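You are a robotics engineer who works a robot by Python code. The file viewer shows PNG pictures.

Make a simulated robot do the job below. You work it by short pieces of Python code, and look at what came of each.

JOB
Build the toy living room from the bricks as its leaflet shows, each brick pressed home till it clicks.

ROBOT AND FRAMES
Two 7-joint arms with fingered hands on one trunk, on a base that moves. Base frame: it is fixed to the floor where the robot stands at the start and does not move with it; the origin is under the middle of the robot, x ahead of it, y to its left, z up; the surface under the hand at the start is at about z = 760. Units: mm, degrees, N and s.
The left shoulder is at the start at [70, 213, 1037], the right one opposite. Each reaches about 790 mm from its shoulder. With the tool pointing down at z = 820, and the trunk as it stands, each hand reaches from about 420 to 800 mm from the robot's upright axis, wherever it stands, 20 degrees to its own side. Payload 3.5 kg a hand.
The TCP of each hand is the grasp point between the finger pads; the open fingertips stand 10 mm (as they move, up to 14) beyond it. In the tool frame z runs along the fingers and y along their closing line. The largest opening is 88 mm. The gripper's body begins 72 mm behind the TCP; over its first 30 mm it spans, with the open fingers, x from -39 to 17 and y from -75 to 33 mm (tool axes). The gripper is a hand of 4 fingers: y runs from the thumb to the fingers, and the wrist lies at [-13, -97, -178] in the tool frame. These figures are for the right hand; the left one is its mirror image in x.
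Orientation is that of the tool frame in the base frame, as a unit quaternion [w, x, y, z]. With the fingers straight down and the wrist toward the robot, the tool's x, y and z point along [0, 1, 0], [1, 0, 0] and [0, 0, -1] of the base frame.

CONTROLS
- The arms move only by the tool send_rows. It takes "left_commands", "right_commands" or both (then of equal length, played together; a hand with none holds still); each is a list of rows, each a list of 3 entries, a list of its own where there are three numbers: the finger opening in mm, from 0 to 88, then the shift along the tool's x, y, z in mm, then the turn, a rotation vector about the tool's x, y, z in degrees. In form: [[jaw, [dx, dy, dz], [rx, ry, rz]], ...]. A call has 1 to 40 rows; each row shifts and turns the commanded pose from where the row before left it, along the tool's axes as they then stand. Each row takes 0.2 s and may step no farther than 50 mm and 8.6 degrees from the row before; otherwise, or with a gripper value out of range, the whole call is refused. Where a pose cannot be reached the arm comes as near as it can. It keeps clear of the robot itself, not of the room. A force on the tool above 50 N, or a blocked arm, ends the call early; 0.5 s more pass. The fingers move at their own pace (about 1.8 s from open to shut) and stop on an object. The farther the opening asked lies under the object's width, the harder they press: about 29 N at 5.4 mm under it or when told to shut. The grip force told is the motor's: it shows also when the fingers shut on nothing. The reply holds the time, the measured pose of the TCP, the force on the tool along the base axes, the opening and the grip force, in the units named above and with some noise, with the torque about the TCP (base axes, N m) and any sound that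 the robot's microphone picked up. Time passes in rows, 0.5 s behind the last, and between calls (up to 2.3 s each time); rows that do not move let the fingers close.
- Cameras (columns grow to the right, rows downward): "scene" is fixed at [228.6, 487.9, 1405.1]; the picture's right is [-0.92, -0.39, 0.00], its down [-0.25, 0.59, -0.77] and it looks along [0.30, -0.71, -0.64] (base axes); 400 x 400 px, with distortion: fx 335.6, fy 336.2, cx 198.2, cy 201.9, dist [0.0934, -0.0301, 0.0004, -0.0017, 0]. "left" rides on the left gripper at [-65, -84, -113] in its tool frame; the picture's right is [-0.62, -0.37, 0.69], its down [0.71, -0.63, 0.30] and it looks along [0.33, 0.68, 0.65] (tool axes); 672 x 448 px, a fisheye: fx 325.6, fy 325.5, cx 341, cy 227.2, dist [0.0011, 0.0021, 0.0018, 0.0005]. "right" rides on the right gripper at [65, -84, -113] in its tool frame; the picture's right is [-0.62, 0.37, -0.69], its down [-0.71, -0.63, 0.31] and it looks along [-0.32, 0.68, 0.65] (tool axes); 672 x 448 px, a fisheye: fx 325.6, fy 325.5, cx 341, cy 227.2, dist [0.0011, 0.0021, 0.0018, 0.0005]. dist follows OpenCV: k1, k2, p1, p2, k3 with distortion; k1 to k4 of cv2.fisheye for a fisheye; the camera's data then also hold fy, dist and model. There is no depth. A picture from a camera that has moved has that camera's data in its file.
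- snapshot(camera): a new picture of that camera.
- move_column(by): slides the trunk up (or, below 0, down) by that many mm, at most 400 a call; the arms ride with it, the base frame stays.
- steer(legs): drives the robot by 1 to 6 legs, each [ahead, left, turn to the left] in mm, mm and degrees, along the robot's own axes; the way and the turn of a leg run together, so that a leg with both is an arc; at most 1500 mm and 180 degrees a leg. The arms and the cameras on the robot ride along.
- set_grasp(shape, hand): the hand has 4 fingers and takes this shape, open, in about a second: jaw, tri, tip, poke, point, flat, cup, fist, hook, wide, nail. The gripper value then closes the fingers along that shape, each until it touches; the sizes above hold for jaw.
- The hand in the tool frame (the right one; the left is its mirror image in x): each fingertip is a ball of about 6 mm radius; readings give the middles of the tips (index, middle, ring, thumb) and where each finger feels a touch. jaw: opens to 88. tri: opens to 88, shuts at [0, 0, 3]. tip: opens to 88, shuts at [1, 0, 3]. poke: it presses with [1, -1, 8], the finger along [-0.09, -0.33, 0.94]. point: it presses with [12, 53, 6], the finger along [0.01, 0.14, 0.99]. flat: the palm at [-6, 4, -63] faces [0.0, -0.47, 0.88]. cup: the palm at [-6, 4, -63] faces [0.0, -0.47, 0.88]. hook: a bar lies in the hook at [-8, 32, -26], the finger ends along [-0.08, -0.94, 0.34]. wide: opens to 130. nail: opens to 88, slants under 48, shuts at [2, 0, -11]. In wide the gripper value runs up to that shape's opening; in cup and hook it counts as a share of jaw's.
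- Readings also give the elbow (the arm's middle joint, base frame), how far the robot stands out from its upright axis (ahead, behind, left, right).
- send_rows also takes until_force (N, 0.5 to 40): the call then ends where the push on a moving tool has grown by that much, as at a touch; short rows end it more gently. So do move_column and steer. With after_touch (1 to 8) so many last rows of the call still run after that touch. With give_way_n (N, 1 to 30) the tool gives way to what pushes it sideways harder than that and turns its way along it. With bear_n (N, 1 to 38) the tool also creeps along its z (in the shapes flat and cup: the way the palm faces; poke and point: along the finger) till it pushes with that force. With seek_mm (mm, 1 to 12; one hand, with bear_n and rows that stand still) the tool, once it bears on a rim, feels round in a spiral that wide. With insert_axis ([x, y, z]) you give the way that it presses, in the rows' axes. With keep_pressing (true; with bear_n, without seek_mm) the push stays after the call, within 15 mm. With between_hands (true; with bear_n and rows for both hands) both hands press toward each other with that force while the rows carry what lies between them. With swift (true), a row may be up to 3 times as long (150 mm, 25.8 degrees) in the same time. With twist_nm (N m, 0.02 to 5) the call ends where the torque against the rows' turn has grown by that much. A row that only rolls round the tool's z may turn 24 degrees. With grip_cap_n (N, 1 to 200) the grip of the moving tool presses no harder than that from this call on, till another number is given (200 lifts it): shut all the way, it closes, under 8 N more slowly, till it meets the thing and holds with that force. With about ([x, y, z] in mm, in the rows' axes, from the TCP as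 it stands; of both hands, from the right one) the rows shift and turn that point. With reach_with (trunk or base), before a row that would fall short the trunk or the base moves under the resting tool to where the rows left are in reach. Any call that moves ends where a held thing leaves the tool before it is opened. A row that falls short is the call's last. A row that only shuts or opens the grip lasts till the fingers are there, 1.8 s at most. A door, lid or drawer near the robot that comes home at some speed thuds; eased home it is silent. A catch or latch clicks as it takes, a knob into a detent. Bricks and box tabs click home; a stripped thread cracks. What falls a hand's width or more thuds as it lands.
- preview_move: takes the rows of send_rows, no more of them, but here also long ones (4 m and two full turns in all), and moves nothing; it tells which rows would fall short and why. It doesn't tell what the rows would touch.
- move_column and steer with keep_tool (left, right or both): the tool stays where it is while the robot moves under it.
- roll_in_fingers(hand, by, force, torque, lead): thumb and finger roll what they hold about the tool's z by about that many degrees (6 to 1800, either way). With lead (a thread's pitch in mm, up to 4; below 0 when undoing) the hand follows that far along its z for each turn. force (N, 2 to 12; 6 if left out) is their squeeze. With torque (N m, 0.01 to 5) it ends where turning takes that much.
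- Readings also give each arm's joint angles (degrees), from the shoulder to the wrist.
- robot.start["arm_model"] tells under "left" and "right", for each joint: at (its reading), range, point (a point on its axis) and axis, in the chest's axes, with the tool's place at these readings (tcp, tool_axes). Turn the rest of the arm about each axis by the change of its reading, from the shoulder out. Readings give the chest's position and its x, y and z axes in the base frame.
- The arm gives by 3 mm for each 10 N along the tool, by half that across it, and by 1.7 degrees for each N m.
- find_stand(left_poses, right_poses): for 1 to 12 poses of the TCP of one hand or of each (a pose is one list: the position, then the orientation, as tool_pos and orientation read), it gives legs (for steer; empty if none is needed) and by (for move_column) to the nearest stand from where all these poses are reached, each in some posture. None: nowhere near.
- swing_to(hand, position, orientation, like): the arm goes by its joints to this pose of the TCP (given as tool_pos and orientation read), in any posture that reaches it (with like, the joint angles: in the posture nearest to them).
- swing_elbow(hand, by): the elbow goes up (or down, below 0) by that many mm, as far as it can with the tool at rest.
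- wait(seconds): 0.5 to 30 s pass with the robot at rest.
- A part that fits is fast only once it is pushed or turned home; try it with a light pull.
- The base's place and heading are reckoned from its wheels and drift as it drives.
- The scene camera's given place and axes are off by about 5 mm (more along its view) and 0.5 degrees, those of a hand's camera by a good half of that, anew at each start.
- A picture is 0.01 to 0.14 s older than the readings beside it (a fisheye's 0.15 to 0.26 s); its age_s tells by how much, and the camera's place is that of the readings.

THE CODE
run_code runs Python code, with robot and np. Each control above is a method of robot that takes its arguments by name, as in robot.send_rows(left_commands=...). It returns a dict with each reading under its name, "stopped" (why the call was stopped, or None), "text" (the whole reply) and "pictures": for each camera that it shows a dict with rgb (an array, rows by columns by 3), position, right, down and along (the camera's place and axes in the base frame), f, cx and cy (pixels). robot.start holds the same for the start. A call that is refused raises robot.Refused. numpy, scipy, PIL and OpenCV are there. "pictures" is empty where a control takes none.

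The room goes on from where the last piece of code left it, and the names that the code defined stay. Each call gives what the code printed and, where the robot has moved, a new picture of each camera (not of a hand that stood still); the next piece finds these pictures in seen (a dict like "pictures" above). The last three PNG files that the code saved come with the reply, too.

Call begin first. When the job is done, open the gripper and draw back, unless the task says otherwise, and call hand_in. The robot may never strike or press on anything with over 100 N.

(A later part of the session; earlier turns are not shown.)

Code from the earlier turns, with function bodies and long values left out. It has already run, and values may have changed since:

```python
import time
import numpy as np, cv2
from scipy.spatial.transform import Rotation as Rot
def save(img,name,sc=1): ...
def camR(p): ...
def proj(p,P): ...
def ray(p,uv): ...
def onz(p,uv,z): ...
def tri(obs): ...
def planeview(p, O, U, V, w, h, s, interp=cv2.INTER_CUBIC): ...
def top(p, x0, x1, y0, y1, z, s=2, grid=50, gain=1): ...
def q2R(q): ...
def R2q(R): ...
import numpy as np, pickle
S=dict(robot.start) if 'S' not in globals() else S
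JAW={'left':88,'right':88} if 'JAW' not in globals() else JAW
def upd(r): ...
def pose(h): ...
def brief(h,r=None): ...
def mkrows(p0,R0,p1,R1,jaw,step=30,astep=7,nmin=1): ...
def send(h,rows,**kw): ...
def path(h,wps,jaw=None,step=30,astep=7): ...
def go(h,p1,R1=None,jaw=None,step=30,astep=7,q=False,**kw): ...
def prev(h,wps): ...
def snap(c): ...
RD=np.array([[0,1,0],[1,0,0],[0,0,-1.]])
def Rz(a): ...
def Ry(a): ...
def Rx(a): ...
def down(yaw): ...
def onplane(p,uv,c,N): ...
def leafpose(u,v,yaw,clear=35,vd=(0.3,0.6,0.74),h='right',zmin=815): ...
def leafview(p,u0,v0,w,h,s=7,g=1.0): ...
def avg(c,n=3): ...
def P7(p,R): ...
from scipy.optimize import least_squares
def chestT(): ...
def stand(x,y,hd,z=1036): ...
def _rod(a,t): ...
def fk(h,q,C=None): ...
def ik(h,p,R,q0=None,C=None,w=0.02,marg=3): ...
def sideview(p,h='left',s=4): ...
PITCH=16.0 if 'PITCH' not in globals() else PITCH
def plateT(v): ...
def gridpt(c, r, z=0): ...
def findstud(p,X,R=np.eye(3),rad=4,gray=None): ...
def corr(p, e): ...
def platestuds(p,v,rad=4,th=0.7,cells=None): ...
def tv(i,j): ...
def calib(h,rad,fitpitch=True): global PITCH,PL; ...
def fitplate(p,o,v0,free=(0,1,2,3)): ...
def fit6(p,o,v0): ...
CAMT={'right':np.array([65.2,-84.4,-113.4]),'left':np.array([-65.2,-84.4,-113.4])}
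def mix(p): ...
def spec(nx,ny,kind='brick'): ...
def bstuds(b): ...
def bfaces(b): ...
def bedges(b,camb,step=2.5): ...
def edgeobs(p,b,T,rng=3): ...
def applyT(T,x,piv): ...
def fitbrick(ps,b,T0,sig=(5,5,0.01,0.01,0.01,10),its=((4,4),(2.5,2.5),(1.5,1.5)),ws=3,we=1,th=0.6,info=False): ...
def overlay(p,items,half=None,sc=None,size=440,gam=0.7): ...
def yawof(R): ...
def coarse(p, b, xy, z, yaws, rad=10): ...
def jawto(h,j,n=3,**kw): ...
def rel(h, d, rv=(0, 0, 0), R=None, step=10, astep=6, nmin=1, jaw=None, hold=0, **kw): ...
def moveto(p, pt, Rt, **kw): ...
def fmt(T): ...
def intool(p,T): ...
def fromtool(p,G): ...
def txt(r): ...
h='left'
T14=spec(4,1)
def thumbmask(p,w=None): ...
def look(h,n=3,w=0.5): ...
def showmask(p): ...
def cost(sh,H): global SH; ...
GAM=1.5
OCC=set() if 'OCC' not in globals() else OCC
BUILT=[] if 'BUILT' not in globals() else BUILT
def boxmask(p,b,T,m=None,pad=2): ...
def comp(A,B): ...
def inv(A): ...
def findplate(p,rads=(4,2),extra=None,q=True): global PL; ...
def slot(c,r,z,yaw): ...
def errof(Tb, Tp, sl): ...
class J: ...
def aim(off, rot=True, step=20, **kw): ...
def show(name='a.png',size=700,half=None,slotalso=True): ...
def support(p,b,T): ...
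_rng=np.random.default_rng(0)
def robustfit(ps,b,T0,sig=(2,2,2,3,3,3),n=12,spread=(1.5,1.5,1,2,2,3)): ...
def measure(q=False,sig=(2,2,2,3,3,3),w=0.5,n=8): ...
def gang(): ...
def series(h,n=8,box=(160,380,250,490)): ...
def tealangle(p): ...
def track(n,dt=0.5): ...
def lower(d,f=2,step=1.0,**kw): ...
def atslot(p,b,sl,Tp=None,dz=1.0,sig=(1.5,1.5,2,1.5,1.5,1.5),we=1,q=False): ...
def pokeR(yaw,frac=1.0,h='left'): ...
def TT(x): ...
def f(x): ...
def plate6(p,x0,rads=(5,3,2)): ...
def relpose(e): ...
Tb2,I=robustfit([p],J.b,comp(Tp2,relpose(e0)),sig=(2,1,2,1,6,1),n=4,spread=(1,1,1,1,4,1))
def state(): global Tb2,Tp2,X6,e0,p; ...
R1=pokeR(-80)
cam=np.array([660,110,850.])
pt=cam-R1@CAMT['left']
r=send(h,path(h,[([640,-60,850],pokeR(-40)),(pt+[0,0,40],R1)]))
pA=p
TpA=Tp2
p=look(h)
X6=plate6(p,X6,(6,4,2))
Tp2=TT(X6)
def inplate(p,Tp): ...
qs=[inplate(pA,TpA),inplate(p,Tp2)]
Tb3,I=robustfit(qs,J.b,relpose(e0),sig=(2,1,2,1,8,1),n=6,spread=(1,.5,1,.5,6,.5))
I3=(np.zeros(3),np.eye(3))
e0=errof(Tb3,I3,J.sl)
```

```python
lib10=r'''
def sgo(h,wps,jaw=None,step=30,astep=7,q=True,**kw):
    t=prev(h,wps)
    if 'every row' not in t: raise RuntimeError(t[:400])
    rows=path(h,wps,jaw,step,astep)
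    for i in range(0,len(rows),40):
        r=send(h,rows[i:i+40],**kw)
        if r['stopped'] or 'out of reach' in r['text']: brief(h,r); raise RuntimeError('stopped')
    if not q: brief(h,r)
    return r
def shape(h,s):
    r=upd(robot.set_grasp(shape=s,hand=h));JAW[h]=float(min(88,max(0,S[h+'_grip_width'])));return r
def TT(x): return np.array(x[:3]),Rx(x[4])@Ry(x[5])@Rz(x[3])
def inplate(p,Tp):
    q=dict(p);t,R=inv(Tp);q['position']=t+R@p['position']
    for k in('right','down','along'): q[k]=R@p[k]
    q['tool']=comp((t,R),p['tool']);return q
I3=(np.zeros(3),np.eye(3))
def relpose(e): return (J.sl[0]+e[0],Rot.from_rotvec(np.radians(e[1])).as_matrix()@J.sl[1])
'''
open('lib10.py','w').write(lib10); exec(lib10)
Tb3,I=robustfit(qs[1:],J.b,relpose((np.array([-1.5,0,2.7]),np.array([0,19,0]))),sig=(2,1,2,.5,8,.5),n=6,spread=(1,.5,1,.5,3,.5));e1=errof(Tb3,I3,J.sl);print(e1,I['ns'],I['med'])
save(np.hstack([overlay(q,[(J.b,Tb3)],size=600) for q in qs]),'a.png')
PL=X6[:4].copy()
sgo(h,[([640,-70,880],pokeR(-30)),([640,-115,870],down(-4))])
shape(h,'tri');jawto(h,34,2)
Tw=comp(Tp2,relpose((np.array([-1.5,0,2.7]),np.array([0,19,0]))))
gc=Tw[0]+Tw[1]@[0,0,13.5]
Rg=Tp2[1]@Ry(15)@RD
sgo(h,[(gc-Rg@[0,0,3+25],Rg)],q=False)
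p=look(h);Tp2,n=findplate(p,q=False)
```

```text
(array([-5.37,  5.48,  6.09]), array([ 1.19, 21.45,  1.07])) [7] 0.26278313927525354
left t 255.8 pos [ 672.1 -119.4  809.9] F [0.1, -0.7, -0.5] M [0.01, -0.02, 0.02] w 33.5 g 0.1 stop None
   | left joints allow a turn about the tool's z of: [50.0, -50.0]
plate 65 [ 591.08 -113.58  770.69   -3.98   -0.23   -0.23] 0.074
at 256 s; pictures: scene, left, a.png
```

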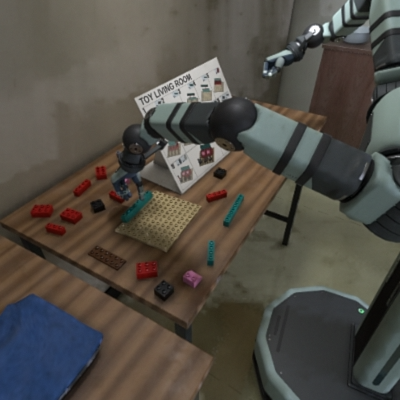

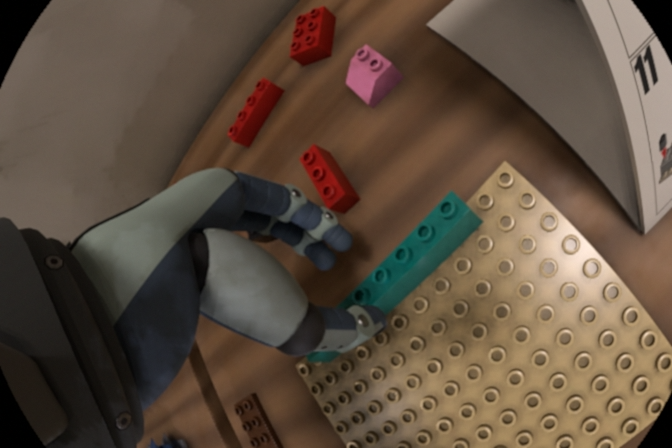

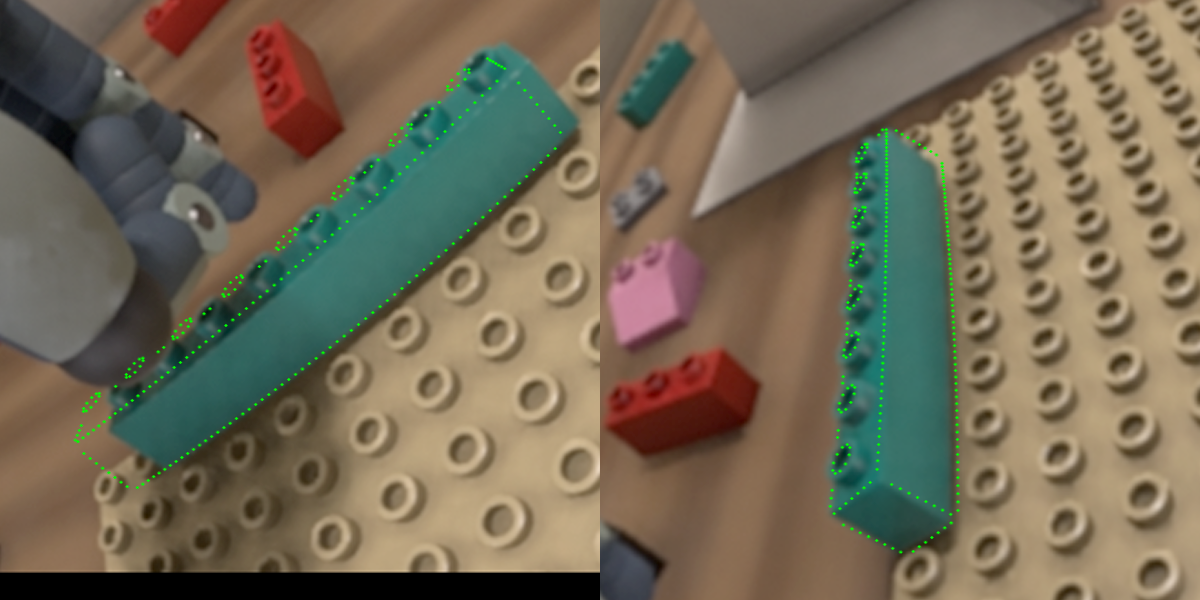

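```python
lib11=r'''
def edgeobs(p,b,T,rng=3):
    t,R=T;P,D,Sil=bedges(b,R.T@(p['position']-t))
    uv=proj(p,P@R.T+t);tg=proj(p,(P+D)@R.T+t)-uv;tg/=np.linalg.norm(tg,axis=1,keepdims=True);nr=np.stack([-tg[:,1],tg[:,0]],1)
    ins=proj(p,(P+0.02*(np.array([0,0,b['H']*0.4])-P))@R.T+t)-uv;nr*=np.where((ins*nr).sum(1)>0,-1,1)[:,None]
    if 'lin' not in p or p.get('linid')!=id(p['rgb']): p['lin']=(255*(p['rgb']/255.)**GAM).astype(np.float32);p['linid']=id(p['rgb'])
    ks=np.arange(-rng-2,rng+2.01,0.25);img=p['lin'];prof=0
    for o in(-1.5,0,1.5):
        Q=(uv[:,None]+ks[None,:,None]*nr[:,None]+o*tg[:,None]).astype(np.float32)
        prof=prof+cv2.remap(img,Q[...,0],Q[...,1],cv2.INTER_CUBIC)/3
    prof=prof/(GAM*np.maximum(prof.mean((1,2),keepdims=True)/255,0.01)**(1-1/GAM))
    cin=prof[:,:4].mean(1);cout=prof[:,-4:].mean(1);co=cout/(np.linalg.norm(cout,axis=1,keepdims=True)+1e-6)
    u=cin-(cin*co).sum(1,keepdims=True)*co;un=np.linalg.norm(u,axis=1);use=Sil&(un>0.22*np.linalg.norm(cin,axis=1))&(un>5)
    prof=prof[:,4:-4];d=prof[:,6:]-prof[:,:-6];k2=ks[7:-7]
    g=np.where(use[:,None],np.clip(-(d*(u/(un[:,None]+1e-6))[:,None]).sum(2),0,None)*3,np.linalg.norm(d,axis=2));out=[]
    ok=(uv[:,0]>5)&(uv[:,0]<667)&(uv[:,1]>5)&(uv[:,1]<443)&(np.hypot(uv[:,0]-p['cx'],uv[:,1]-p['cy'])<350)
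    js=(g*np.exp(-k2**2/(2*rng**2))).argmax(1);n=len(k2)
    for i in np.nonzero(ok)[0]:
        if p.get('mask') is not None and p['mask'][int(uv[i,1]),int(uv[i,0])]: continue
        j=js[i];gi=g[i]
        while 0<j<n-1 and max(gi[j-1],gi[j+1])>gi[j]: j+=1 if gi[j+1]>gi[j-1] else -1
        if j==0 or j==n-1 or gi[j]<3.5: continue
        lo=max(j-4,0);hi=min(j+5,n);w=np.clip(gi[lo:hi]-0.7*gi[j],0,None);k=(w*k2[lo:hi]).sum()/w.sum()
        out.append((P[i],uv[i]+k*nr[i],nr[i],min(1,gi[j]/14)*(1 if use[i] else 0.65)))
    return out
def fitbrick(ps,b,T0,sig=(5,5,0.01,0.01,0.01,10),its=((4,4),(2.5,2.5),(1.5,1.5)),ws=2,we=1,th=0.6,info=False,x0=None):
    piv=np.array([0,0,b['H']*0.7]);x=np.zeros(6) if x0 is None else np.array(x0,float);sig=np.array(sig,float)
    for rad,rng in its:
        T=applyT(T0,x,piv);so=[];eo=[];dat=[]
        for p in ps:
            gray=p['rgb'].max(2).astype(np.float32);o=[]
            for X in bstuds(b):
                Y=T[0]+T[1]@X;v=p['position']-Y
                if v@T[1][:,2]<0.5*np.linalg.norm(v): continue
                f=findstud(p,Y,T[1],rad,gray)
                if f and f[1]>th and not(p.get('mask') is not None and p['mask'][int(f[0][1]),int(f[0][0])]): o.append((X,f[0],f[1]))
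            e=edgeobs(p,b,T,rng) if we else [];so.append(o);eo.append(e)
            X=[a[0] for a in o for k in(0,1)]+[a[0] for a in e]
            if X: dat.append((p,np.array(X),np.array([a[1] for a in o for k in(0,1)]+[a[1] for a in e]),np.array([np.eye(2)[k]*ws for a in o for k in(0,1)]+[a[2]*a[3]*we for a in e])))
        c=max(0.5,rng/3)
        def res(x):
            t,R=applyT(T0,x,piv)
            return np.concatenate([((proj(p,X@R.T+t)-U)*Nn).sum(1) for p,X,U,Nn in dat]) if dat else np.zeros(1)
        r0=res(x);Jm=np.stack([(res(x+np.eye(6)[k]*0.05)-r0)/0.05 for k in range(6)],1);dx=np.zeros(6);Pm=np.diag((0.5/sig)**2)
        for k in range(12):
            r=r0+Jm@dx;w=1/(1+(r/(c*max(1,3-k*0.5)))**2);H=Jm.T@(Jm*w[:,None])+Pm
            dx=np.linalg.solve(H,-Jm.T@(w*r0)-Pm@x)
        x=x+dx
    T=applyT(T0,x,piv)
    I=dict(x=x,ns=[len(o) for o in so],ne=[len(e) for e in eo],med=float(np.median(abs(r0+Jm@dx))),so=so,eo=eo,sd=0.5*np.sqrt(np.diag(np.linalg.inv(H))))
    return (T,I) if info else T
def robustfit(ps,b,T0,sig=(2,2,2,3,3,3),n=12,spread=(1.5,1.5,1,2,2,3)):
    best=None;sp=np.minimum(np.array(spread),np.array(sig))
    for i in range(n):
        x0=(0 if (best is None or i%2) else best[2]['x'])+_rng.normal(size=6)*sp*(i>0)*(1 if i%2 else 0.5)
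        T,I=fitbrick(ps,b,T0,sig=sig,its=((3,5),(2.5,3),(1.5,1.5),(1.5,1.5)) if i else ((2,2),(1.5,1.5),(1.5,1.5)),th=0.5,x0=x0,info=True)
        I['s']=sum(support(p,b,T) for p in ps);s=I['s']-0.5*((I['x']/np.array(sig))**2).sum()
        if best is None or s>best[0]: best=(s,T,I)
    return best[1],best[2]
'''
open('lib11.py','w').write(lib11); exec(lib11)
qs=qs[:2]+[inplate(p,Tp2)]
t0=time.time()
Tb3,I=robustfit(qs,J.b,relpose((np.array([-1.5,0,2.7]),np.array([0,19,0]))),sig=(2,1,2,.5,8,.5),n=6,spread=(1,.5,1,.5,3,.5));e1=errof(Tb3,I3,J.sl);print(e1,I['ns'],I['med'],time.time()-t0)
save(np.hstack([overlay(q,[(J.b,Tb3)],size=500) for q in qs]),'a.png')
```

```text
(array([-0.29,  0.02,  1.42]), array([-0.22, 14.65, -0.3 ])) [0, 0, 5] 0.18004486080803303 6.621853351593018
at 256 s; pictures: a.png
```

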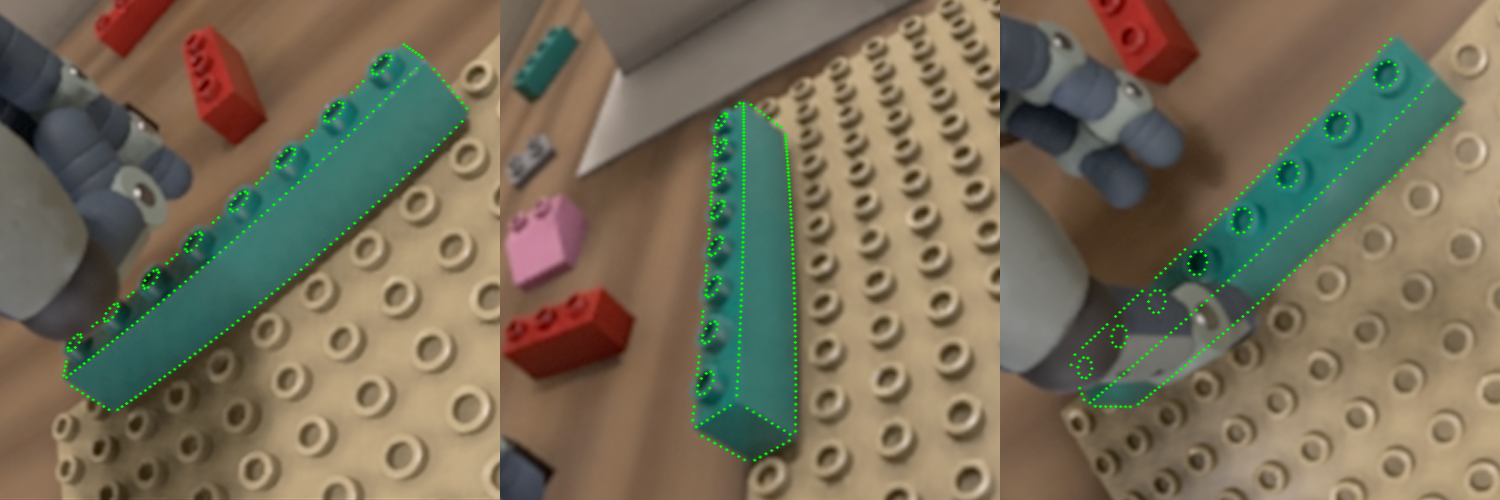

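```python
Tw=comp(Tp2,Tb3);gc=Tw[0]+Tw[1]@[0,0,13.5];Rg=Tp2[1]@Ry(15)@RD
r=moveto(p,gc-Rg@[0,-0.5,3],Rg,step=5,until_force=3);brief(h,r)
r=jawto(h,0,1,grip_cap_n=8);brief(h,r)
p=look(h);Tp2,n=findplate(p,q=False);q=inplate(p,Tp2)
Tb3,I=robustfit([q],J.b,Tb3,sig=(1,1,1,.5,8,.5),n=3);print(errof(Tb3,I3,J.sl),intool(q,Tb3)[0])
piv=comp(Tp2,(J.sl[0]+[7.5,0,0],np.eye(3)))[0];a_,A_=p['tool']
ab=A_.T@(piv-a_);ax=A_.T@Tp2[1][:,1];print(ab,ax)
rows=[[0,[0,0,0.35],[float(v) for v in ax*-1.5]] for i in range(10)]
r=send(h,rows,about=[float(v) for v in ab],until_force=10);brief(h,r)
p=look(h);Tp2,n=findplate(p,q=False);q=inplate(p,Tp2)
Tb3,I=robustfit([q],J.b,relpose((np.array([0,0,1.5]),np.array([0,5,0]))),sig=(1,1,1,.5,8,.5),n=6,spread=(1,1,1,1,5,1));print(errof(Tb3,I3,J.sl),intool(q,Tb3)[0])
save(overlay(q,[(J.b,Tb3)],size=600),'a.png')
```

```text
left t 257.9 pos [ 668.4 -119.2  786. ] F [0.1, -0.1, 0.8] M [0.01, -0.01, 0.0] w 33.5 g 0.1 stop None
   | left joints allow a turn about the tool's z of: [50.0, -40.0]
left t 259.8 pos [ 668.3 -119.3  785.8] F [0.3, 0.3, 0.2] M [0.0, 0.01, -0.01] w 12.3 g 8.0 stop None
   | left_touch: [[-6.9, 7.3, 2.5], [7.7, 6.7, 3.2], -, [-0.1, -10.0, 2.1]]
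   | left joints allow a turn about the tool's z of: [50.0, -40.0]
plate 60 [ 590.25 -113.64  770.99   -3.95   -0.22   -0.04] 0.078
(array([0.12, 1.11, 0.32]), array([-0.25, 13.49, -0.28])) [ 0.97 -1.   18.53]
[-0.16  6.22 16.97] [1. 0. 0.]
left t 262.7 pos [ 665.1 -119.   784.3] F [0.6, 0.0, 6.8] M [0.01, 0.07, -0.04] w 12.2 g 7.9 stop None
   | left_touch: [[-7.4, 7.0, 2.8], [7.9, 8.5, 3.2], -, [0.3, -8.6, 3.4]]
   | left joints allow a turn about the tool's z of: [80.0, -60.0]
plate 50 [ 589.67 -113.71  770.02   -3.86   -0.24    0.16] 0.082
(array([ 0.26, -0.13,  0.7 ]), array([0.48, 7.11, 0.17])) [ 0.03 -2.64 17.29]
at 263 s; pictures: scene, left, a.png
```

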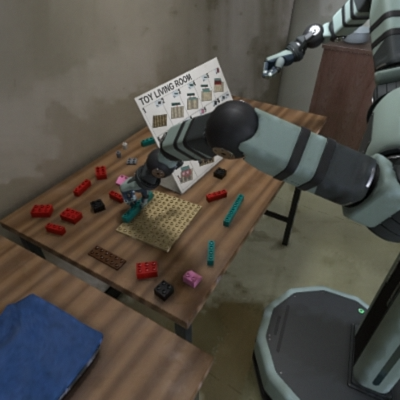

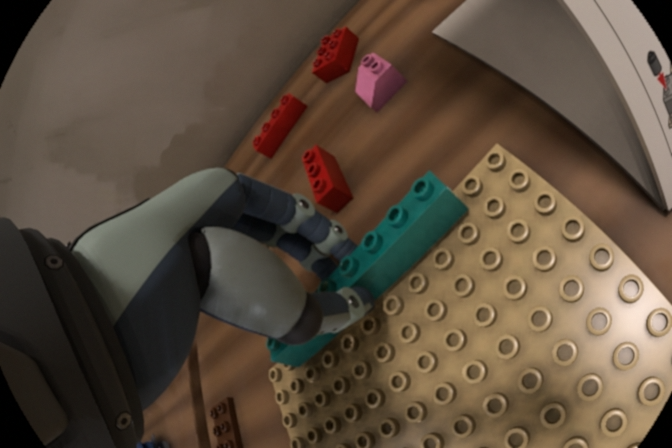

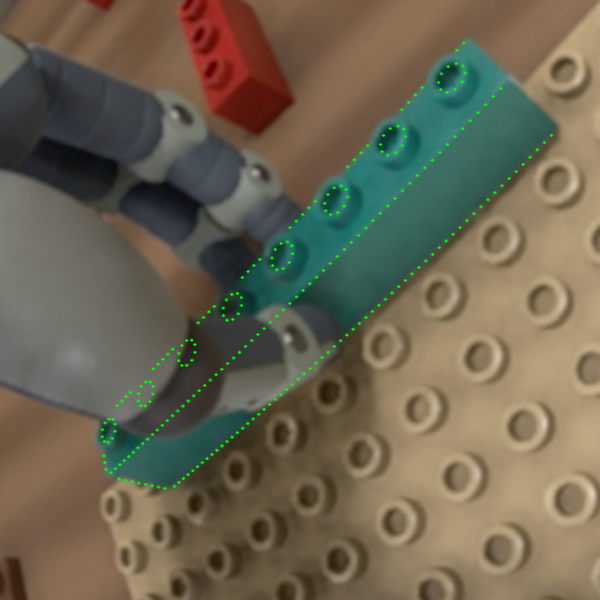

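```python
a_,A_=p['tool'];piv=comp(Tp2,(J.sl[0]+[7.5,0,0],np.eye(3)))[0];ab=A_.T@(piv-a_)
rows=[[0,[0,0,0.3],[-1.3,0,0]] for i in range(8)]
r=send(h,rows,about=[float(v) for v in ab],until_force=12,grip_cap_n=12);brief(h,r)
def st2(T0=None):
    global p,Tp2,q,Tb3
    p=look(h);Tp2,n=findplate(p);q=inplate(p,Tp2)
    Tb3,I=robustfit([q],J.b,T0 or relpose((np.array([0,0,0.7]),np.array([0,2,0]))),sig=(1,1,1,.5,8,.5),n=5,spread=(1,1,1,1,4,1));print(errof(Tb3,I3,J.sl),intool(q,Tb3)[0],PL,S[h+'_mean force'])
st2()
save(overlay(q,[(J.b,Tb3)],size=600),'a.png')
```

```text
left t 265.2 pos [ 662.2 -118.7  783.6] F [-0.9, 2.0, 10.2] M [0.01, 0.06, -0.07] w 12.6 g 11.8 stop None
   | left_touch: [[-7.0, 6.3, 3.3], [6.7, 7.8, 2.8], -, [-1.3, -8.8, 2.2]]
   | left joints allow a turn about the tool's z of: [100.0, -70.0]
(array([0.43, 0.99, 0.57]), array([-0.08, -2.81, -0.52])) [ 1.02 -2.6  16.6 ] [ 590.4  -113.71  769.79   -3.88] [-0.63, 1.6, 10.3]
at 266 s; pictures: scene, left, a.png
```

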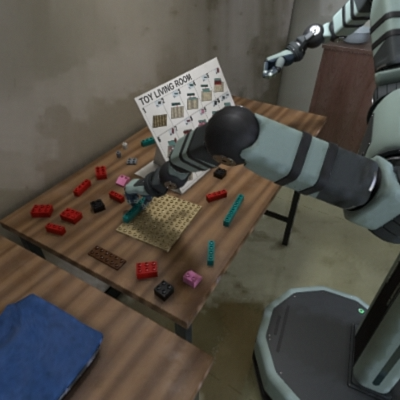

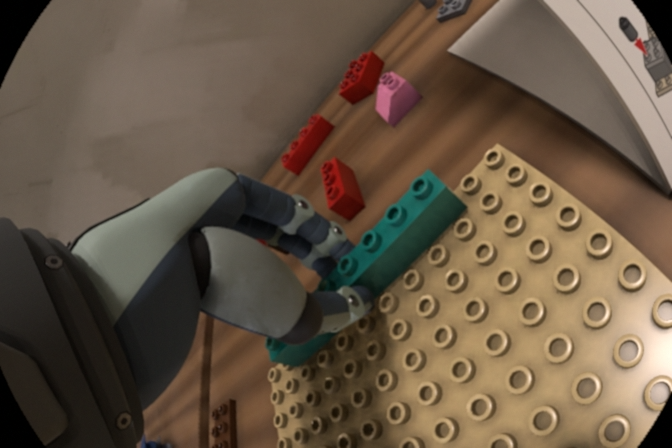

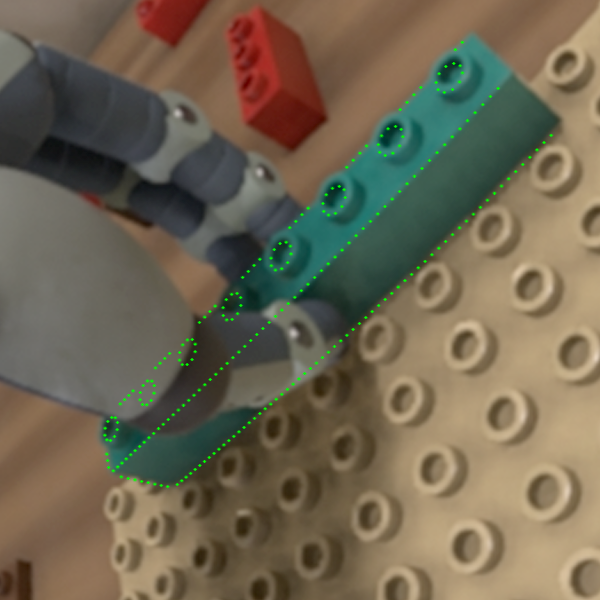

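```python
r=rel(h,[0.5,-0.5,-8],rv=(0,3,0),step=0.6,until_force=14,grip_cap_n=18);brief(h,r)
print([k for k in r if k not in robot.start])
st2()
save(overlay(q,[(J.b,Tb3)],size=600),'a.png')
```

```text
left t 268.9 pos [ 663.2 -119.8  781.5] F [-1.5, 2.0, 20.8] M [-0.01, 0.02, -0.01] w 11.3 g 18.1 stop None
   | left_touch: [[-6.2, 7.1, 2.5], [6.8, 6.1, 2.4], -, [-0.3, -8.8, 2.0]]
   | left joints allow a turn about the tool's z of: [100.0, -70.0]
['left_touch', "left joints allow a turn about the tool's z of"]
(array([ 1.98,  0.11, -1.02]), array([ 0.71, -6.8 ,  1.1 ])) [ 0.49 -0.74 15.7 ] [ 589.88 -114.44  769.67   -3.85] [-1.65, 2.69, 20.0]
at 269 s; pictures: scene, a.png
```

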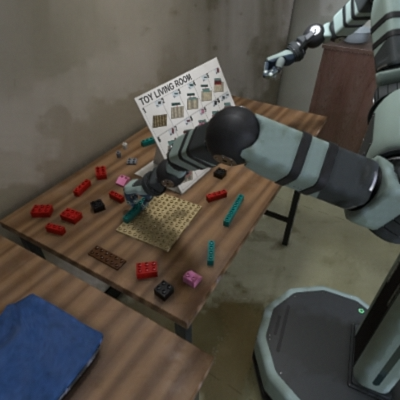

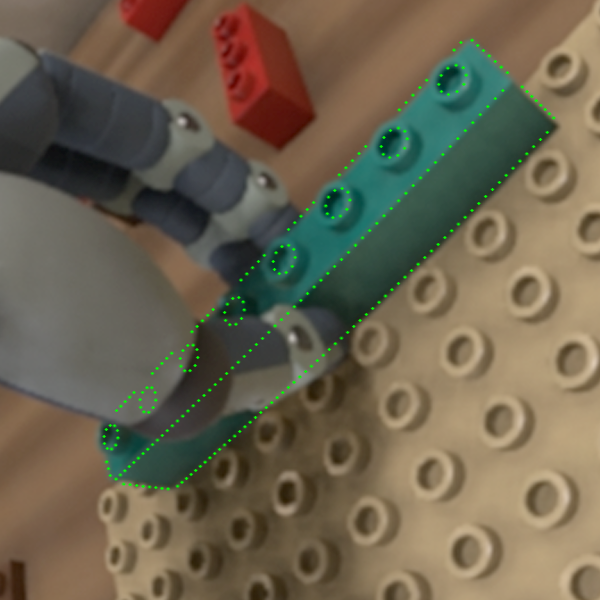

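```python
r=rel(h,[0,0,6],step=1,grip_cap_n=6);brief(h,r)
r=jawto(h,26,2);brief(h,r)
rel(h,[0,0,30],step=6)
def view(pt,R,h='left',rads=(5,3,2)):
    sgo(h,[(np.array(pt,float),R)]);p=look(h);Tp,n=findplate(p,rads);return inplate(p,Tp)
qs=[view([690,-80,840],down(-4)),view([670,-40,830],down(-60))]
Tb3,I=robustfit(qs,J.b,relpose((np.array([0,0,1.]),np.array([0,0,0]))),sig=(2,1,2,1,8,1),n=6,spread=(1,.5,1,.5,4,.5));e1=errof(Tb3,I3,J.sl);print(e1,I['ns'],I['med'],I['sd'])
save(np.hstack([overlay(q,[(J.b,Tb3)],size=700) for q in qs]),'a.png')
```

```text
left t 270.7 pos [ 663.3 -119.7  781.1] F [-0.8, 0.0, 9.8] M [0.01, 0.04, 0.0] w 12.8 g 6.4 stop None
   | left_touch: [[-8.3, 7.4, 3.2], [8.2, 7.0, 2.8], -, [-0.2, -9.1, 2.4]]
   | left joints allow a turn about the tool's z of: [100.0, -70.0]
left t 273.3 pos [ 664.6 -120.8  781.4] F [0.4, 0.0, -0.5] M [0.01, -0.02, 0.0] w 25.8 g 0.1 stop None
   | left joints allow a turn about the tool's z of: [100.0, -70.0]
(array([-0.21, -0.28, -0.59]), array([-0.33, -2.6 , -0.09])) [8, 8] 0.22269172377336585 [0.05 0.05 0.1  0.12 0.21 0.06]
at 279 s; pictures: scene, left, a.png
```

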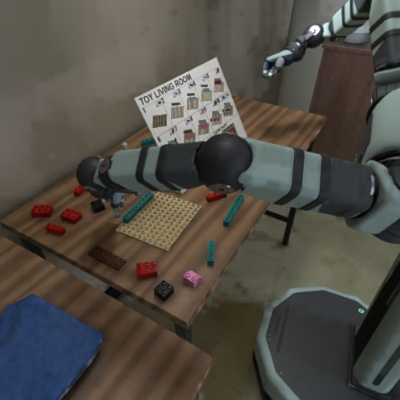

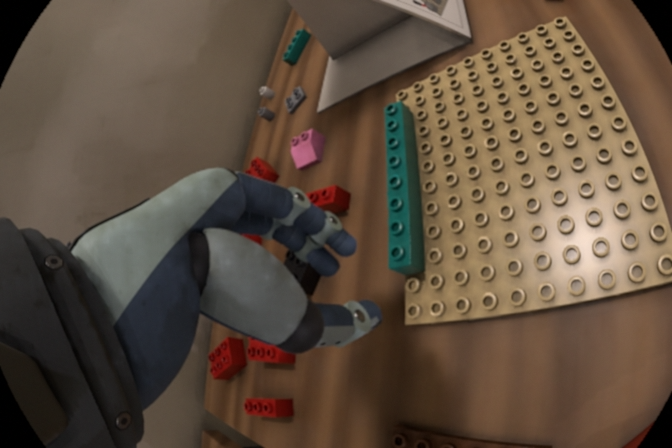

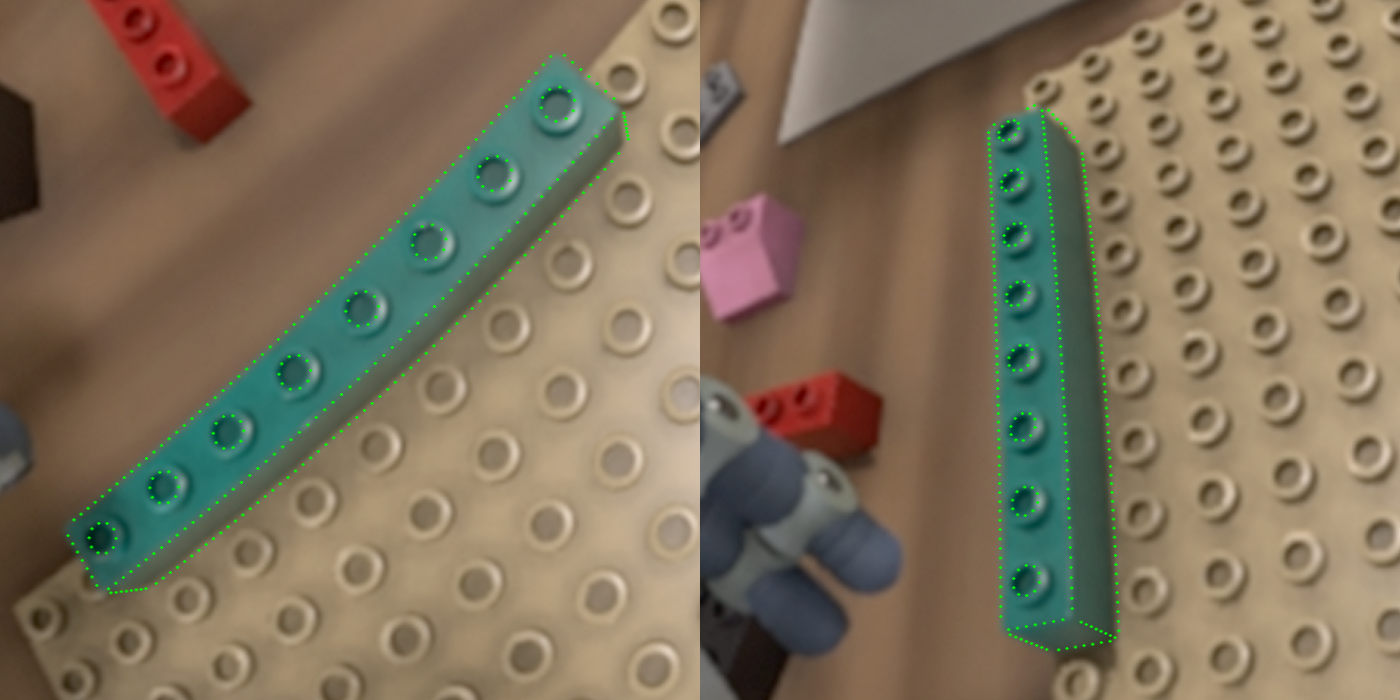

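```python
print([(k,S[k]) for k in S if k not in robot.start])
print(open('now.json').read()[:600])
lib12=r'''
KNOWN=set(robot.start)|{'left_touch','right_touch','left_mean force','right_mean force',"left joints allow a turn about the tool's z of","right joints allow a turn about the tool's z of"}
LOG=[] if 'LOG' not in globals() else LOG
def upd(r):
    for k in ('left_touch','right_touch'):
        if k not in r: S[k]=None
    S.update({k:v for k,v in r.items() if k!='pictures'})
    for l in r.get('text','').split('\n'):
        if l.split(':')[0] not in KNOWN and l.strip() and 'force on the tool changed' not in l:
            if not LOG or LOG[-1]!=(r.get('time_s'),l): print('  >> t=%s %s'%(r.get('time_s'),l));LOG.append((r.get('time_s'),l))
    return r
def brief(h,r=None):
    r=r or S
    print(h,'t',r.get('time_s'),'pos',r.get(h+'_tool_pos'),'F',r.get(h+'_contact_force'),'w',r.get(h+'_grip_width'),'g',r.get(h+'_grasp_force'),'touch',r.get(h+'_touch'),'STOP '+r['stopped'][:40] if r.get('stopped') else '')
'''
open('lib12.py','w').write(lib12); exec(lib12)
r=upd(robot.wait(seconds=0.5))
```

```text
[("right joints allow a turn about the tool's z of", [160.0, -50.0]), ('taken', ''), ('left hand out of reach, approached as far as the arm can', 'row 9 (row 9: the arm is stretched; short by 11.0 mm and 3.0 degrees)'), ("left joints allow a turn about the tool's z of", [20.0, -120.0]), ('left_mean force', [-0.11, -0.11, 0.04]), ('right_mean force', [0.33, 0.02, 0.0]), ('left_touch', [[-8.3, 7.4, 3.2], [8.2, 7.0, 2.8], None, [-0.2, -9.1, 2.4]]), ('stopped in row 8 (left hand)', "the force on the tool changed by as much as was asked; the commanded pose now lies on the row's line, as far along as the tool got"), ('stopped in row 10 (left hand)', "the force on the tool changed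 by as much as was asked; the commanded pose now lies on the row's line, as far along as the tool got"), ('stopped in row 12 (left hand)', "the force on the tool changed by as much as was asked; the commanded pose now lies on the row's line, as far along as the tool got")]
{"scene": "pics/615_scene", "right": "pics/615_right", "left": "pics/615_left"}
at 279 s; pictures: scene
```

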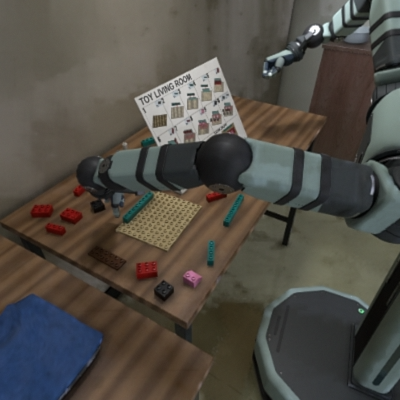

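```python
Tp=plateT(PL);gc=comp(Tp,(J.sl[0]+[0,0,13.0],np.eye(3)))[0];Rg=Tp[1]@RD
sgo(h,[(gc+[0,0,45],Rg)],jaw=32);sgo(h,[(gc+[0,0,25],Rg)])
p=look(h);Tp,n=findplate(p,q=False)
gc=comp(Tp,(J.sl[0]+[0,0,12.5],np.eye(3)))[0];Rg=Tp[1]@RD
r=moveto(p,gc-Rg@[0,-1.5,3],Rg,step=5,until_force=3);brief(h,r)
r=jawto(h,0,1,grip_cap_n=8);brief(h,r)
r=rel(h,[0,0,-4],step=1,until_force=5);brief(h,r)
r=send(h,[[0,[0,0,0],[0,0,0]]]*12,bear_n=28,grip_cap_n=22);brief(h,r);print(r['text'].split('right_tool_pos')[0])
st2()
```

```text
>> t=None taken
plate 57 [ 590.25 -114.45  770.48   -3.98   -0.29    0.01] 0.073
left t 284.2 pos [666.0, -119.2, 781.6] F [0.1, 0.4, 0.6] w 30.4 g 0.1 touch None 
left t 285.5 pos [665.6, -119.4, 781.7] F [-0.3, -0.2, 1.1] w 10.4 g 8.3 touch [[-7.8, 4.6, 3.7], [7.0, 5.8, 3.7], None, [0.2, -9.7, 1.7]] 
left t 287.1 pos [665.8, -119.7, 781.3] F [0.0, 1.1, 1.4] w 10.4 g 8.0 touch [[-8.1, 4.9, 4.2], [6.3, 5.5, 3.7], None, [0.4, -9.6, 1.6]] STOP stopped in row 4 (left hand): the force 
  >> t=289.6 heard: click
left t 289.6 pos [665.0, -123.1, 778.3] F [-5.5, 0.7, 28.0] w 10.0 g 21.9 touch [[-4.7, 4.6, 3.4], [10.6, 4.4, 1.5], None, [2.8, -12.5, 2.4]] 
time_s: 289.6
left_tool_pos: [665.0, -123.1, 778.3]
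left_orientation: [0.007, 0.735, 0.678, 0.003]
left_contact_force: [-5.5, 0.7, 28.0]
left_mean force: [-4.15, 0.31, 23.07]
left_moment: [0.07, 0.23, -0.04]
left_grip_width: 10.0
left_grasp_force: 21.9
left_shape: tri
left_fingertips: [[-5.1, 8.3, 3.0], [11.4, 8.1, 3.5], [21.2, -2.5, -54.6], [1.8, -14.1, 2.2]]
left_touch: [[-4.7, 4.6, 3.4], [10.6, 4.4, 1.5], -, [2.8, -12.5, 2.4]]
left_joint angles: [113.7, 12.1, 33.7, 77.7, 27.0, 2.0, -22.0]
left_elbow: [370.4, 5.8, 1134.3]

  >> t=None taken
(array([-0.62, -0.78, -0.24]), array([ 0.15,  0.43, -0.27])) [ 1.75 -4.79 11.38] [ 589.05 -114.61  770.62   -4.08] [-4.48, 0.37, 27.74]
at 290 s; pictures: scene, left
```

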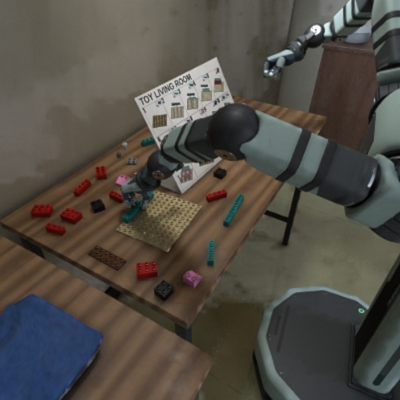

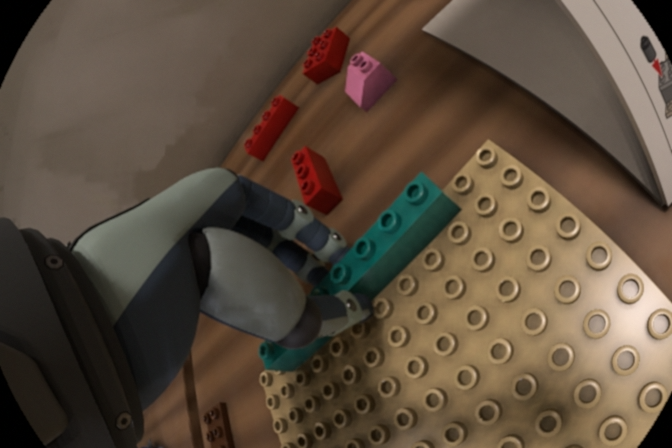

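```python
KNOWN.add('taken')
r=send(h,[[0,[0,0,0],[0,0,0]]]*8,bear_n=2,grip_cap_n=14);brief(h,r)
r=jawto(h,26,2);brief(h,r)
rel(h,[0,0,30],step=6)
qs=[view([690,-80,840],down(-4)),view([670,-40,830],down(-60))]
Tb3,I=robustfit(qs,J.b,J.sl,sig=(2,1,2,1,8,1),n=3,spread=(1,.5,1,.5,4,.5));e1=errof(Tb3,I3,J.sl);print(e1,I['ns'],I['med'],I['sd'],PL)
def done(b,sl,cells):
    BUILT.append((b,sl));OCC.update(cells)
done(J.b,J.sl,[(c,0) for c in range(2,10)])
```

```text
left t 292.0 pos [665.0, -119.6, 778.8] F [0.3, 0.7, 3.0] w 8.9 g 14.0 touch [[-7.4, 4.6, 3.4], [6.1, 4.7, 2.5], None, [0.3, -11.0, 3.0]] 
left t 293.9 pos [663.8, -120.3, 777.8] F [-0.7, -0.1, -0.1] w 26.8 g 0.0 touch [None, None, None, [-0.5, -21.4, 8.8]] 
(array([ 1.36, -0.34, -1.23]), array([-0.22, -4.12, -0.03])) [8, 8] 0.32970574991133883 [0.05 0.06 0.1  0.12 0.17 0.06] [ 590.81 -114.41  770.03   -3.9 ]
at 300 s; pictures: scene, left
```

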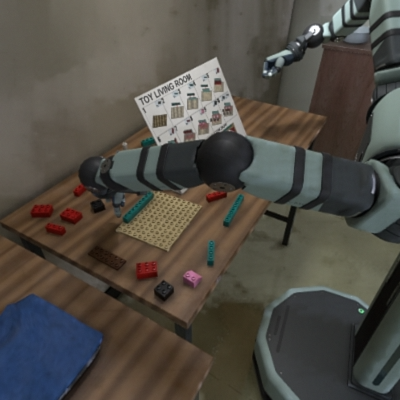

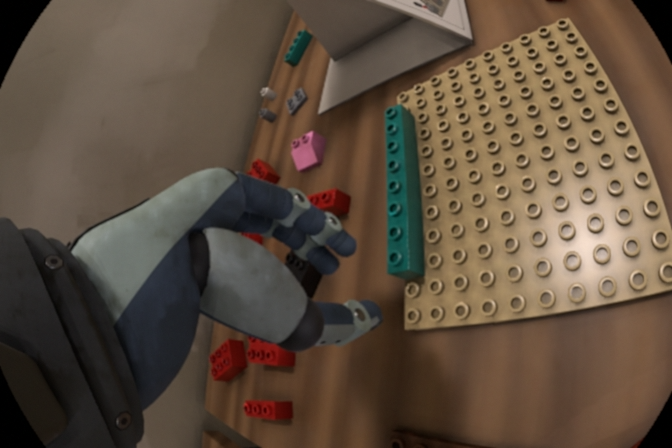

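```python
save(np.hstack([overlay(q,[(J.b,J.sl)],size=750) for q in qs]),'a.png')
# triangulate stud tops of brick from both views
for X in bstuds(J.b):
    Y=J.sl[0]+J.sl[1]@X;ob=[]
    for q in qs:
        f_=findstud(q,Y,np.eye(3),2.5,q['rgb'].max(2).astype(np.float32))
        if f_: ob.append((q,f_[0]))
    if len(ob)==2: print(tri(ob)[0]-Y,tri(ob)[1])
```

```text
[ 0.16 -0.1  -0.06] [array([-0.1, -0.1]), array([ 0.1, -0. ])]
[ 0.13 -0.07 -0.14] [array([-0.2, -0.1]), array([ 0.1, -0.1])]
[ 0.2  -0.08 -0.06] [array([-0.2, -0.1]), array([ 0.1, -0.1])]
[ 0.19 -0.03 -0.16] [array([0., 0.]), array([-0.,  0.])]
[ 0.16  0.04 -0.14] [array([-0., -0.]), array([ 0., -0.])]
[ 0.14  0.03 -0.23] [array([0.1, 0.1]), array([-0.1,  0. ])]
[ 0.2   0.01 -0.22] [array([-0., -0.]), array([ 0., -0.])]
[-0.03  0.03 -0.07] [array([-0.1, -0.1]), array([ 0.1, -0. ])]
at 300 s; pictures: a.png
```

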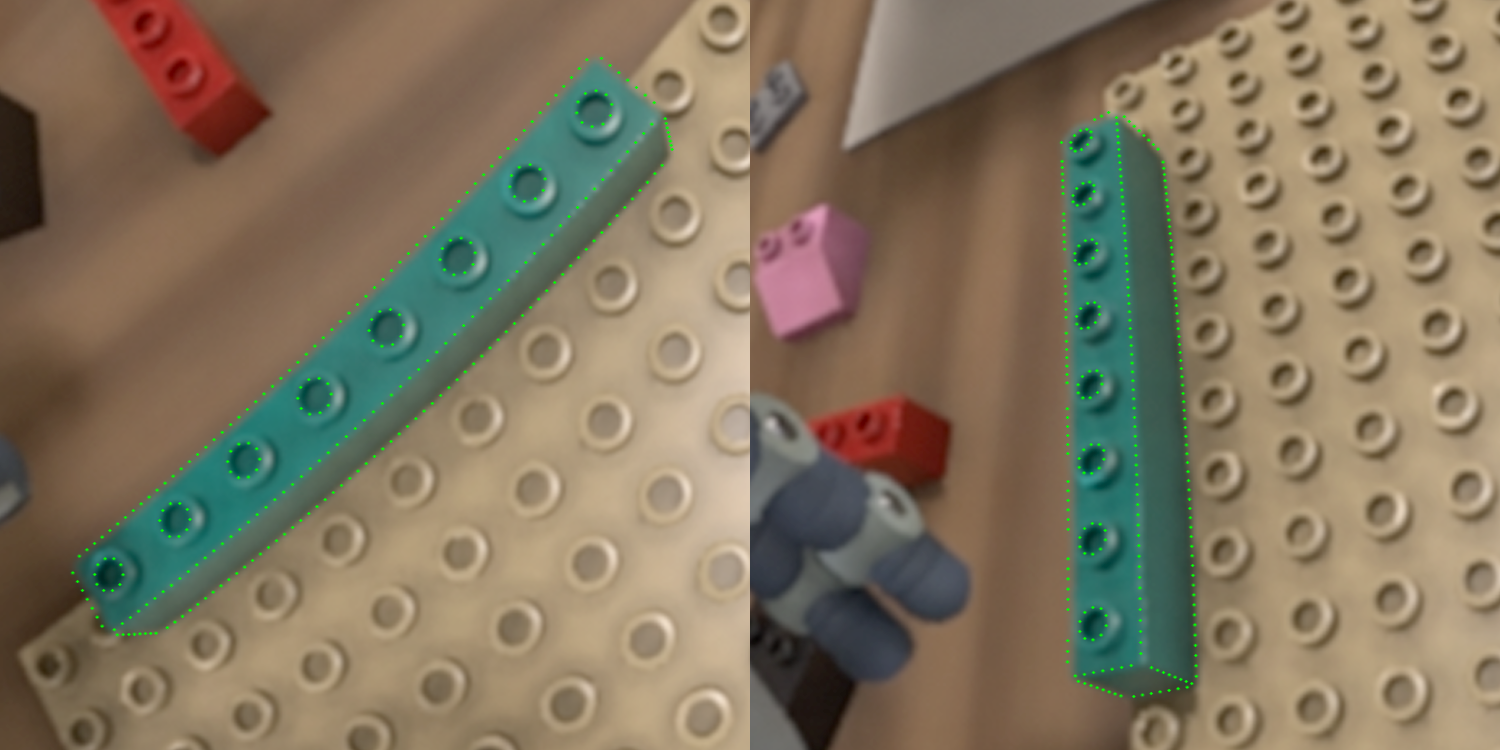

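```python
for GAM in (1.0,1.5,2.2):
    for q in qs: q.pop('lin',None)
    rows=[];rhs=[]
    for q in qs:
        for X,U,Nn,w in edgeobs(q,J.b,J.sl,2.5):
            def pr(X): return proj(q,J.sl[0]+J.sl[1]@X)@Nn
            sx=np.sign(X[0])*(abs(X[0])>4*PITCH-0.2);sy=np.sign(X[1])*(abs(X[1])>PITCH/2-0.2)
            r0=U@Nn-pr(X);g=[(pr(X+d*0.1)-pr(X))/0.1 for d in (np.array([sx,0,0.]),np.array([0,sy,0.]),np.array([0,0,float(X[2]>19)]),np.array([0,0,float(X[2]<0.1)]))]
            rows.append(np.array(g)*w);rhs.append(r0*w)
    A=np.array(rows);b_=np.array(rhs);s=least_squares(lambda x:A@x-b_,np.zeros(4),loss='cauchy',f_scale=0.3);print(GAM,s.x,np.median(abs(s.fun)),np.median(abs(b_)))
```

```text
1.0 [-0.27 -0.13 -1.34  1.07] 0.2377854416843519 0.8855598259881106
1.5 [-0.12 -0.05 -1.25  2.63] 0.2159637175946556 0.9413073408681498
2.2 [-0.09  0.05 -1.19 -2.69] 0.20571698352666457 0.890922744103932
at 300 s; pictures: none, as the robot has not moved
```

```python
SH=4.5;GAM=1.5;ZT=759.0
for q in qs: q.pop('lin',None)
J.sl=slot(5.5,0,0,90);BUILT[0]=(J.b,J.sl)
for qq in (qs,qs[:1],qs[1:]):
    Tb3,I=robustfit(qq,J.b,J.sl,sig=(2,2,2,3,3,3),n=2);print(errof(Tb3,I3,J.sl),I['ns'],I['med'],I['sd'])
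open('lib13.py','w').write("SH=4.5;GAM=1.5;ZT=759.0\n")
save(np.hstack([overlay(q,[(J.b,J.sl)],size=600) for q in qs]),'a.png')
```

```text
(array([-0.46, -0.09, -0.02]), array([-0.27,  1.36, -0.19])) [8, 8] 0.1672408495152908 [0.04 0.04 0.08 0.11 0.16 0.06]
(array([-0.43, -0.01, -0.24]), array([-0.06,  1.51, -0.14])) [8] 0.13135083871936726 [0.07 0.05 0.18 0.2  0.2  0.09]
(array([-0.42,  0.25,  0.29]), array([-0.03,  0.76,  0.09])) [8] 0.20026331276823833 [0.19 0.2  0.29 0.19 0.27 0.13]
at 300 s; pictures: a.png
```

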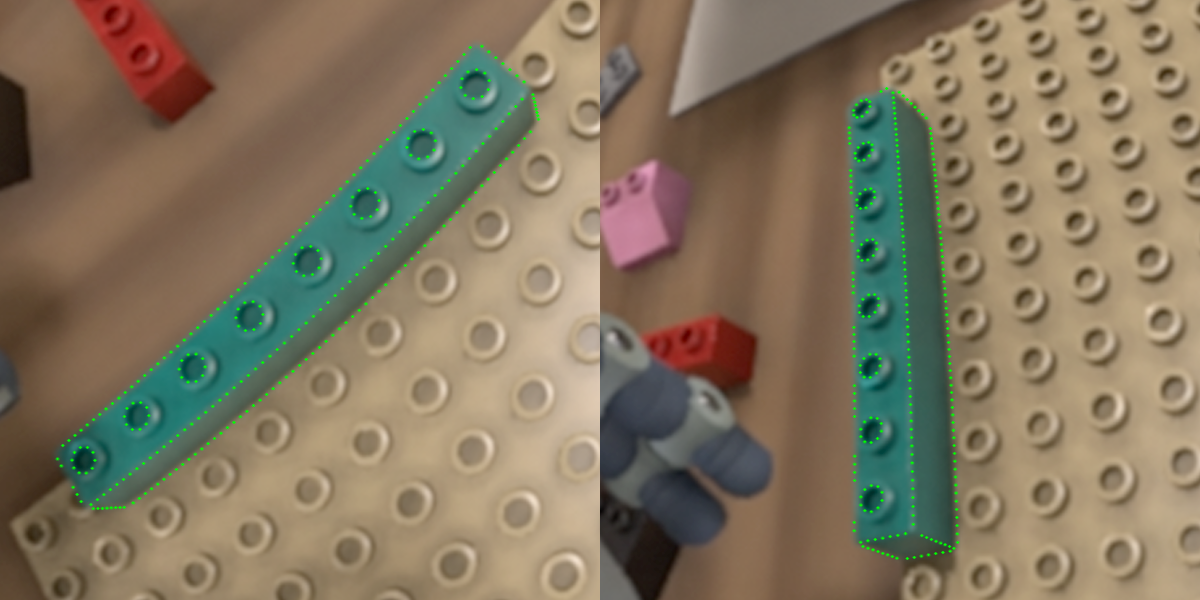

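```python
lib14=r'''
def locate(p,b,xy,yaw,dy=10,rad=9,zs=2.5):
    T,s=coarse(p,b,xy,ZT,np.arange(yaw-dy,yaw+dy+.1,1.5) if dy else [yaw],rad)
    T,I=robustfit([p],b,T,sig=(4,4,zs,0.01,0.01,6 if b['kind']!='round' else 0.01),n=3)
    print('found',fmt(T),'c %.2f'%s,I['ns'],I['ne'],'med %.2f s %.0f'%(I['med'],I['s']));return T
def grasp_pose(b,T,gyaw,depth=6.0,off=(0,0),lean=0,pitch=0):
    # gyaw: closing axis (thumb to fingers) in the brick frame; off in the brick frame; lean about the closing axis
    R=Rz(yawof(T[1])+gyaw)@RD@Ry(lean)@Rx(pitch);c=T[0]+T[1]@[off[0],off[1],b['H']-depth]
    return c-R@[0,-1.0,3.0],R
def hover(h,b,T,gyaw,jaw,up=35,side=25,via=(),**kw):
    pt,R=grasp_pose(b,T,gyaw,**kw);sx=1 if h=='left' else -1;d=R[:,0]*side*sx;d[2]=0
    sgo(h,list(via)+[(pt+[0,0,up]+d,R)],jaw=jaw);return look(h,w=1)
def descend(h,b,p,T,gyaw,**kw):
    pt,R=grasp_pose(b,T,gyaw,**kw);a,A=p['tool']
    t=prev(h,[(pt+[0,0,22],R),(pt,R)])
    if 'every row' not in t: raise RuntimeError(t[:300])
    moveto(p,pt+[0,0,22],R,step=12)
    p=look(h);T2,I=robustfit([p],b,T,sig=(4,4,2,0.01,0.01,3 if b['kind']!='round' else 0.01),n=2);print('above',fmt(T2),I['ns'],'s %.0f'%I['s'])
    if np.linalg.norm(T2[0]-T[0])>5: raise RuntimeError('moved')
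    pt,R=grasp_pose(b,T2,gyaw,**kw);r=moveto(p,pt,R,step=5,until_force=3)
    if r['stopped']: brief(h,r);raise RuntimeError('touched')
    p=look(h);T3,I=robustfit([p],b,T2,sig=(3,3,2,0.01,0.01,3 if b['kind']!='round' else 0.01),n=2);G=intool(p,T3);print('down',fmt(T3),I['ns'],'s %.0f'%I['s'],'G',G[0])
    J.h,J.b,J.G,J.p,J.Tb=h,b,G,p,T3
def close(cap=3.5,up=40):
    h=J.h;r=jawto(h,0,1,grip_cap_n=cap);r=jawto(h,0,3);brief(h,r)
    p=look(h);T,I=robustfit([p],J.b,fromtool(p,J.G),sig=(3,3,2,3,3,4),n=3);J.G=intool(p,T)
    r=rel(h,[0,0,12],step=4);r=rel(h,[0,0,up-12],step=10);brief(h,r)
    p=look(h);T,I=robustfit([p],J.b,fromtool(p,J.G),sig=(2,2,2,3,3,4),n=4);J.G=intool(p,T);J.p,J.Tb=p,T
    print('held G',J.G[0],gang(),I['ns'],'s %.0f'%I['s']);save(overlay(p,[(J.b,T)],size=500),'a.png')
'''
open('lib14.py','w').write(lib14); exec(lib14)
T=(np.array([413,-44,ZT]),Rz(109.5))
pt,R=grasp_pose(T14,T,-90)
print(prev(h,[([560,-40,860],down(0)),(pt+[0,0,40],R),(pt,R)]))
```

```text
left hand would fall short: row 12 (row 12: joint 4 at its end (1 is at the shoulder); short by 8.0 mm and 1.0 degrees; another posture of the arm reaches the last pose; with reach_with the robot looks for a place from which the rows are in reach)
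left fingertips at the last pose, as now bent (base frame): [[433.0, -44.0, 772.0], [428.0, -31.0, 773.0], [400.0, -26.0, 823.0], [394.0, -50.0, 773.0]]
at 300 s; pictures: scene
```

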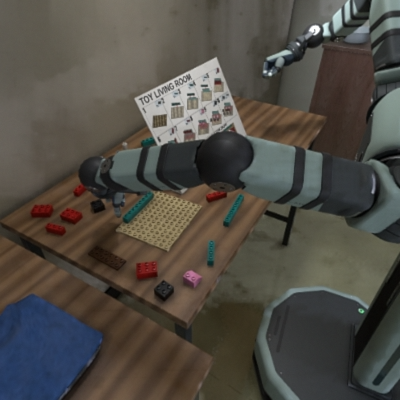

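```python
upd(robot.move_column(by=100));print(S['chest position'])
p=hover(h,T14,T,-90,32,up=45,via=[([560,-40,880],down(0))])
T=locate(p,T14,T[0][:2],109.5)
save(overlay(p,[(T14,T)],size=500),'a.png');print(S['left_joint angles'],S['left_elbow'])
```

```text
[24.1, -254.2, 1135.7]
found [414.61 -45.11 758.45] yaw 109.33 tilt [-0.  0.] c 0.82 [4] [78] med 0.12 s 83
[120.4, 18.5, 23.5, 140.0, 51.9, 46.9, 36.1] [349.5, 37.9, 1255.8]
at 306 s; pictures: scene, right, left, a.png
```

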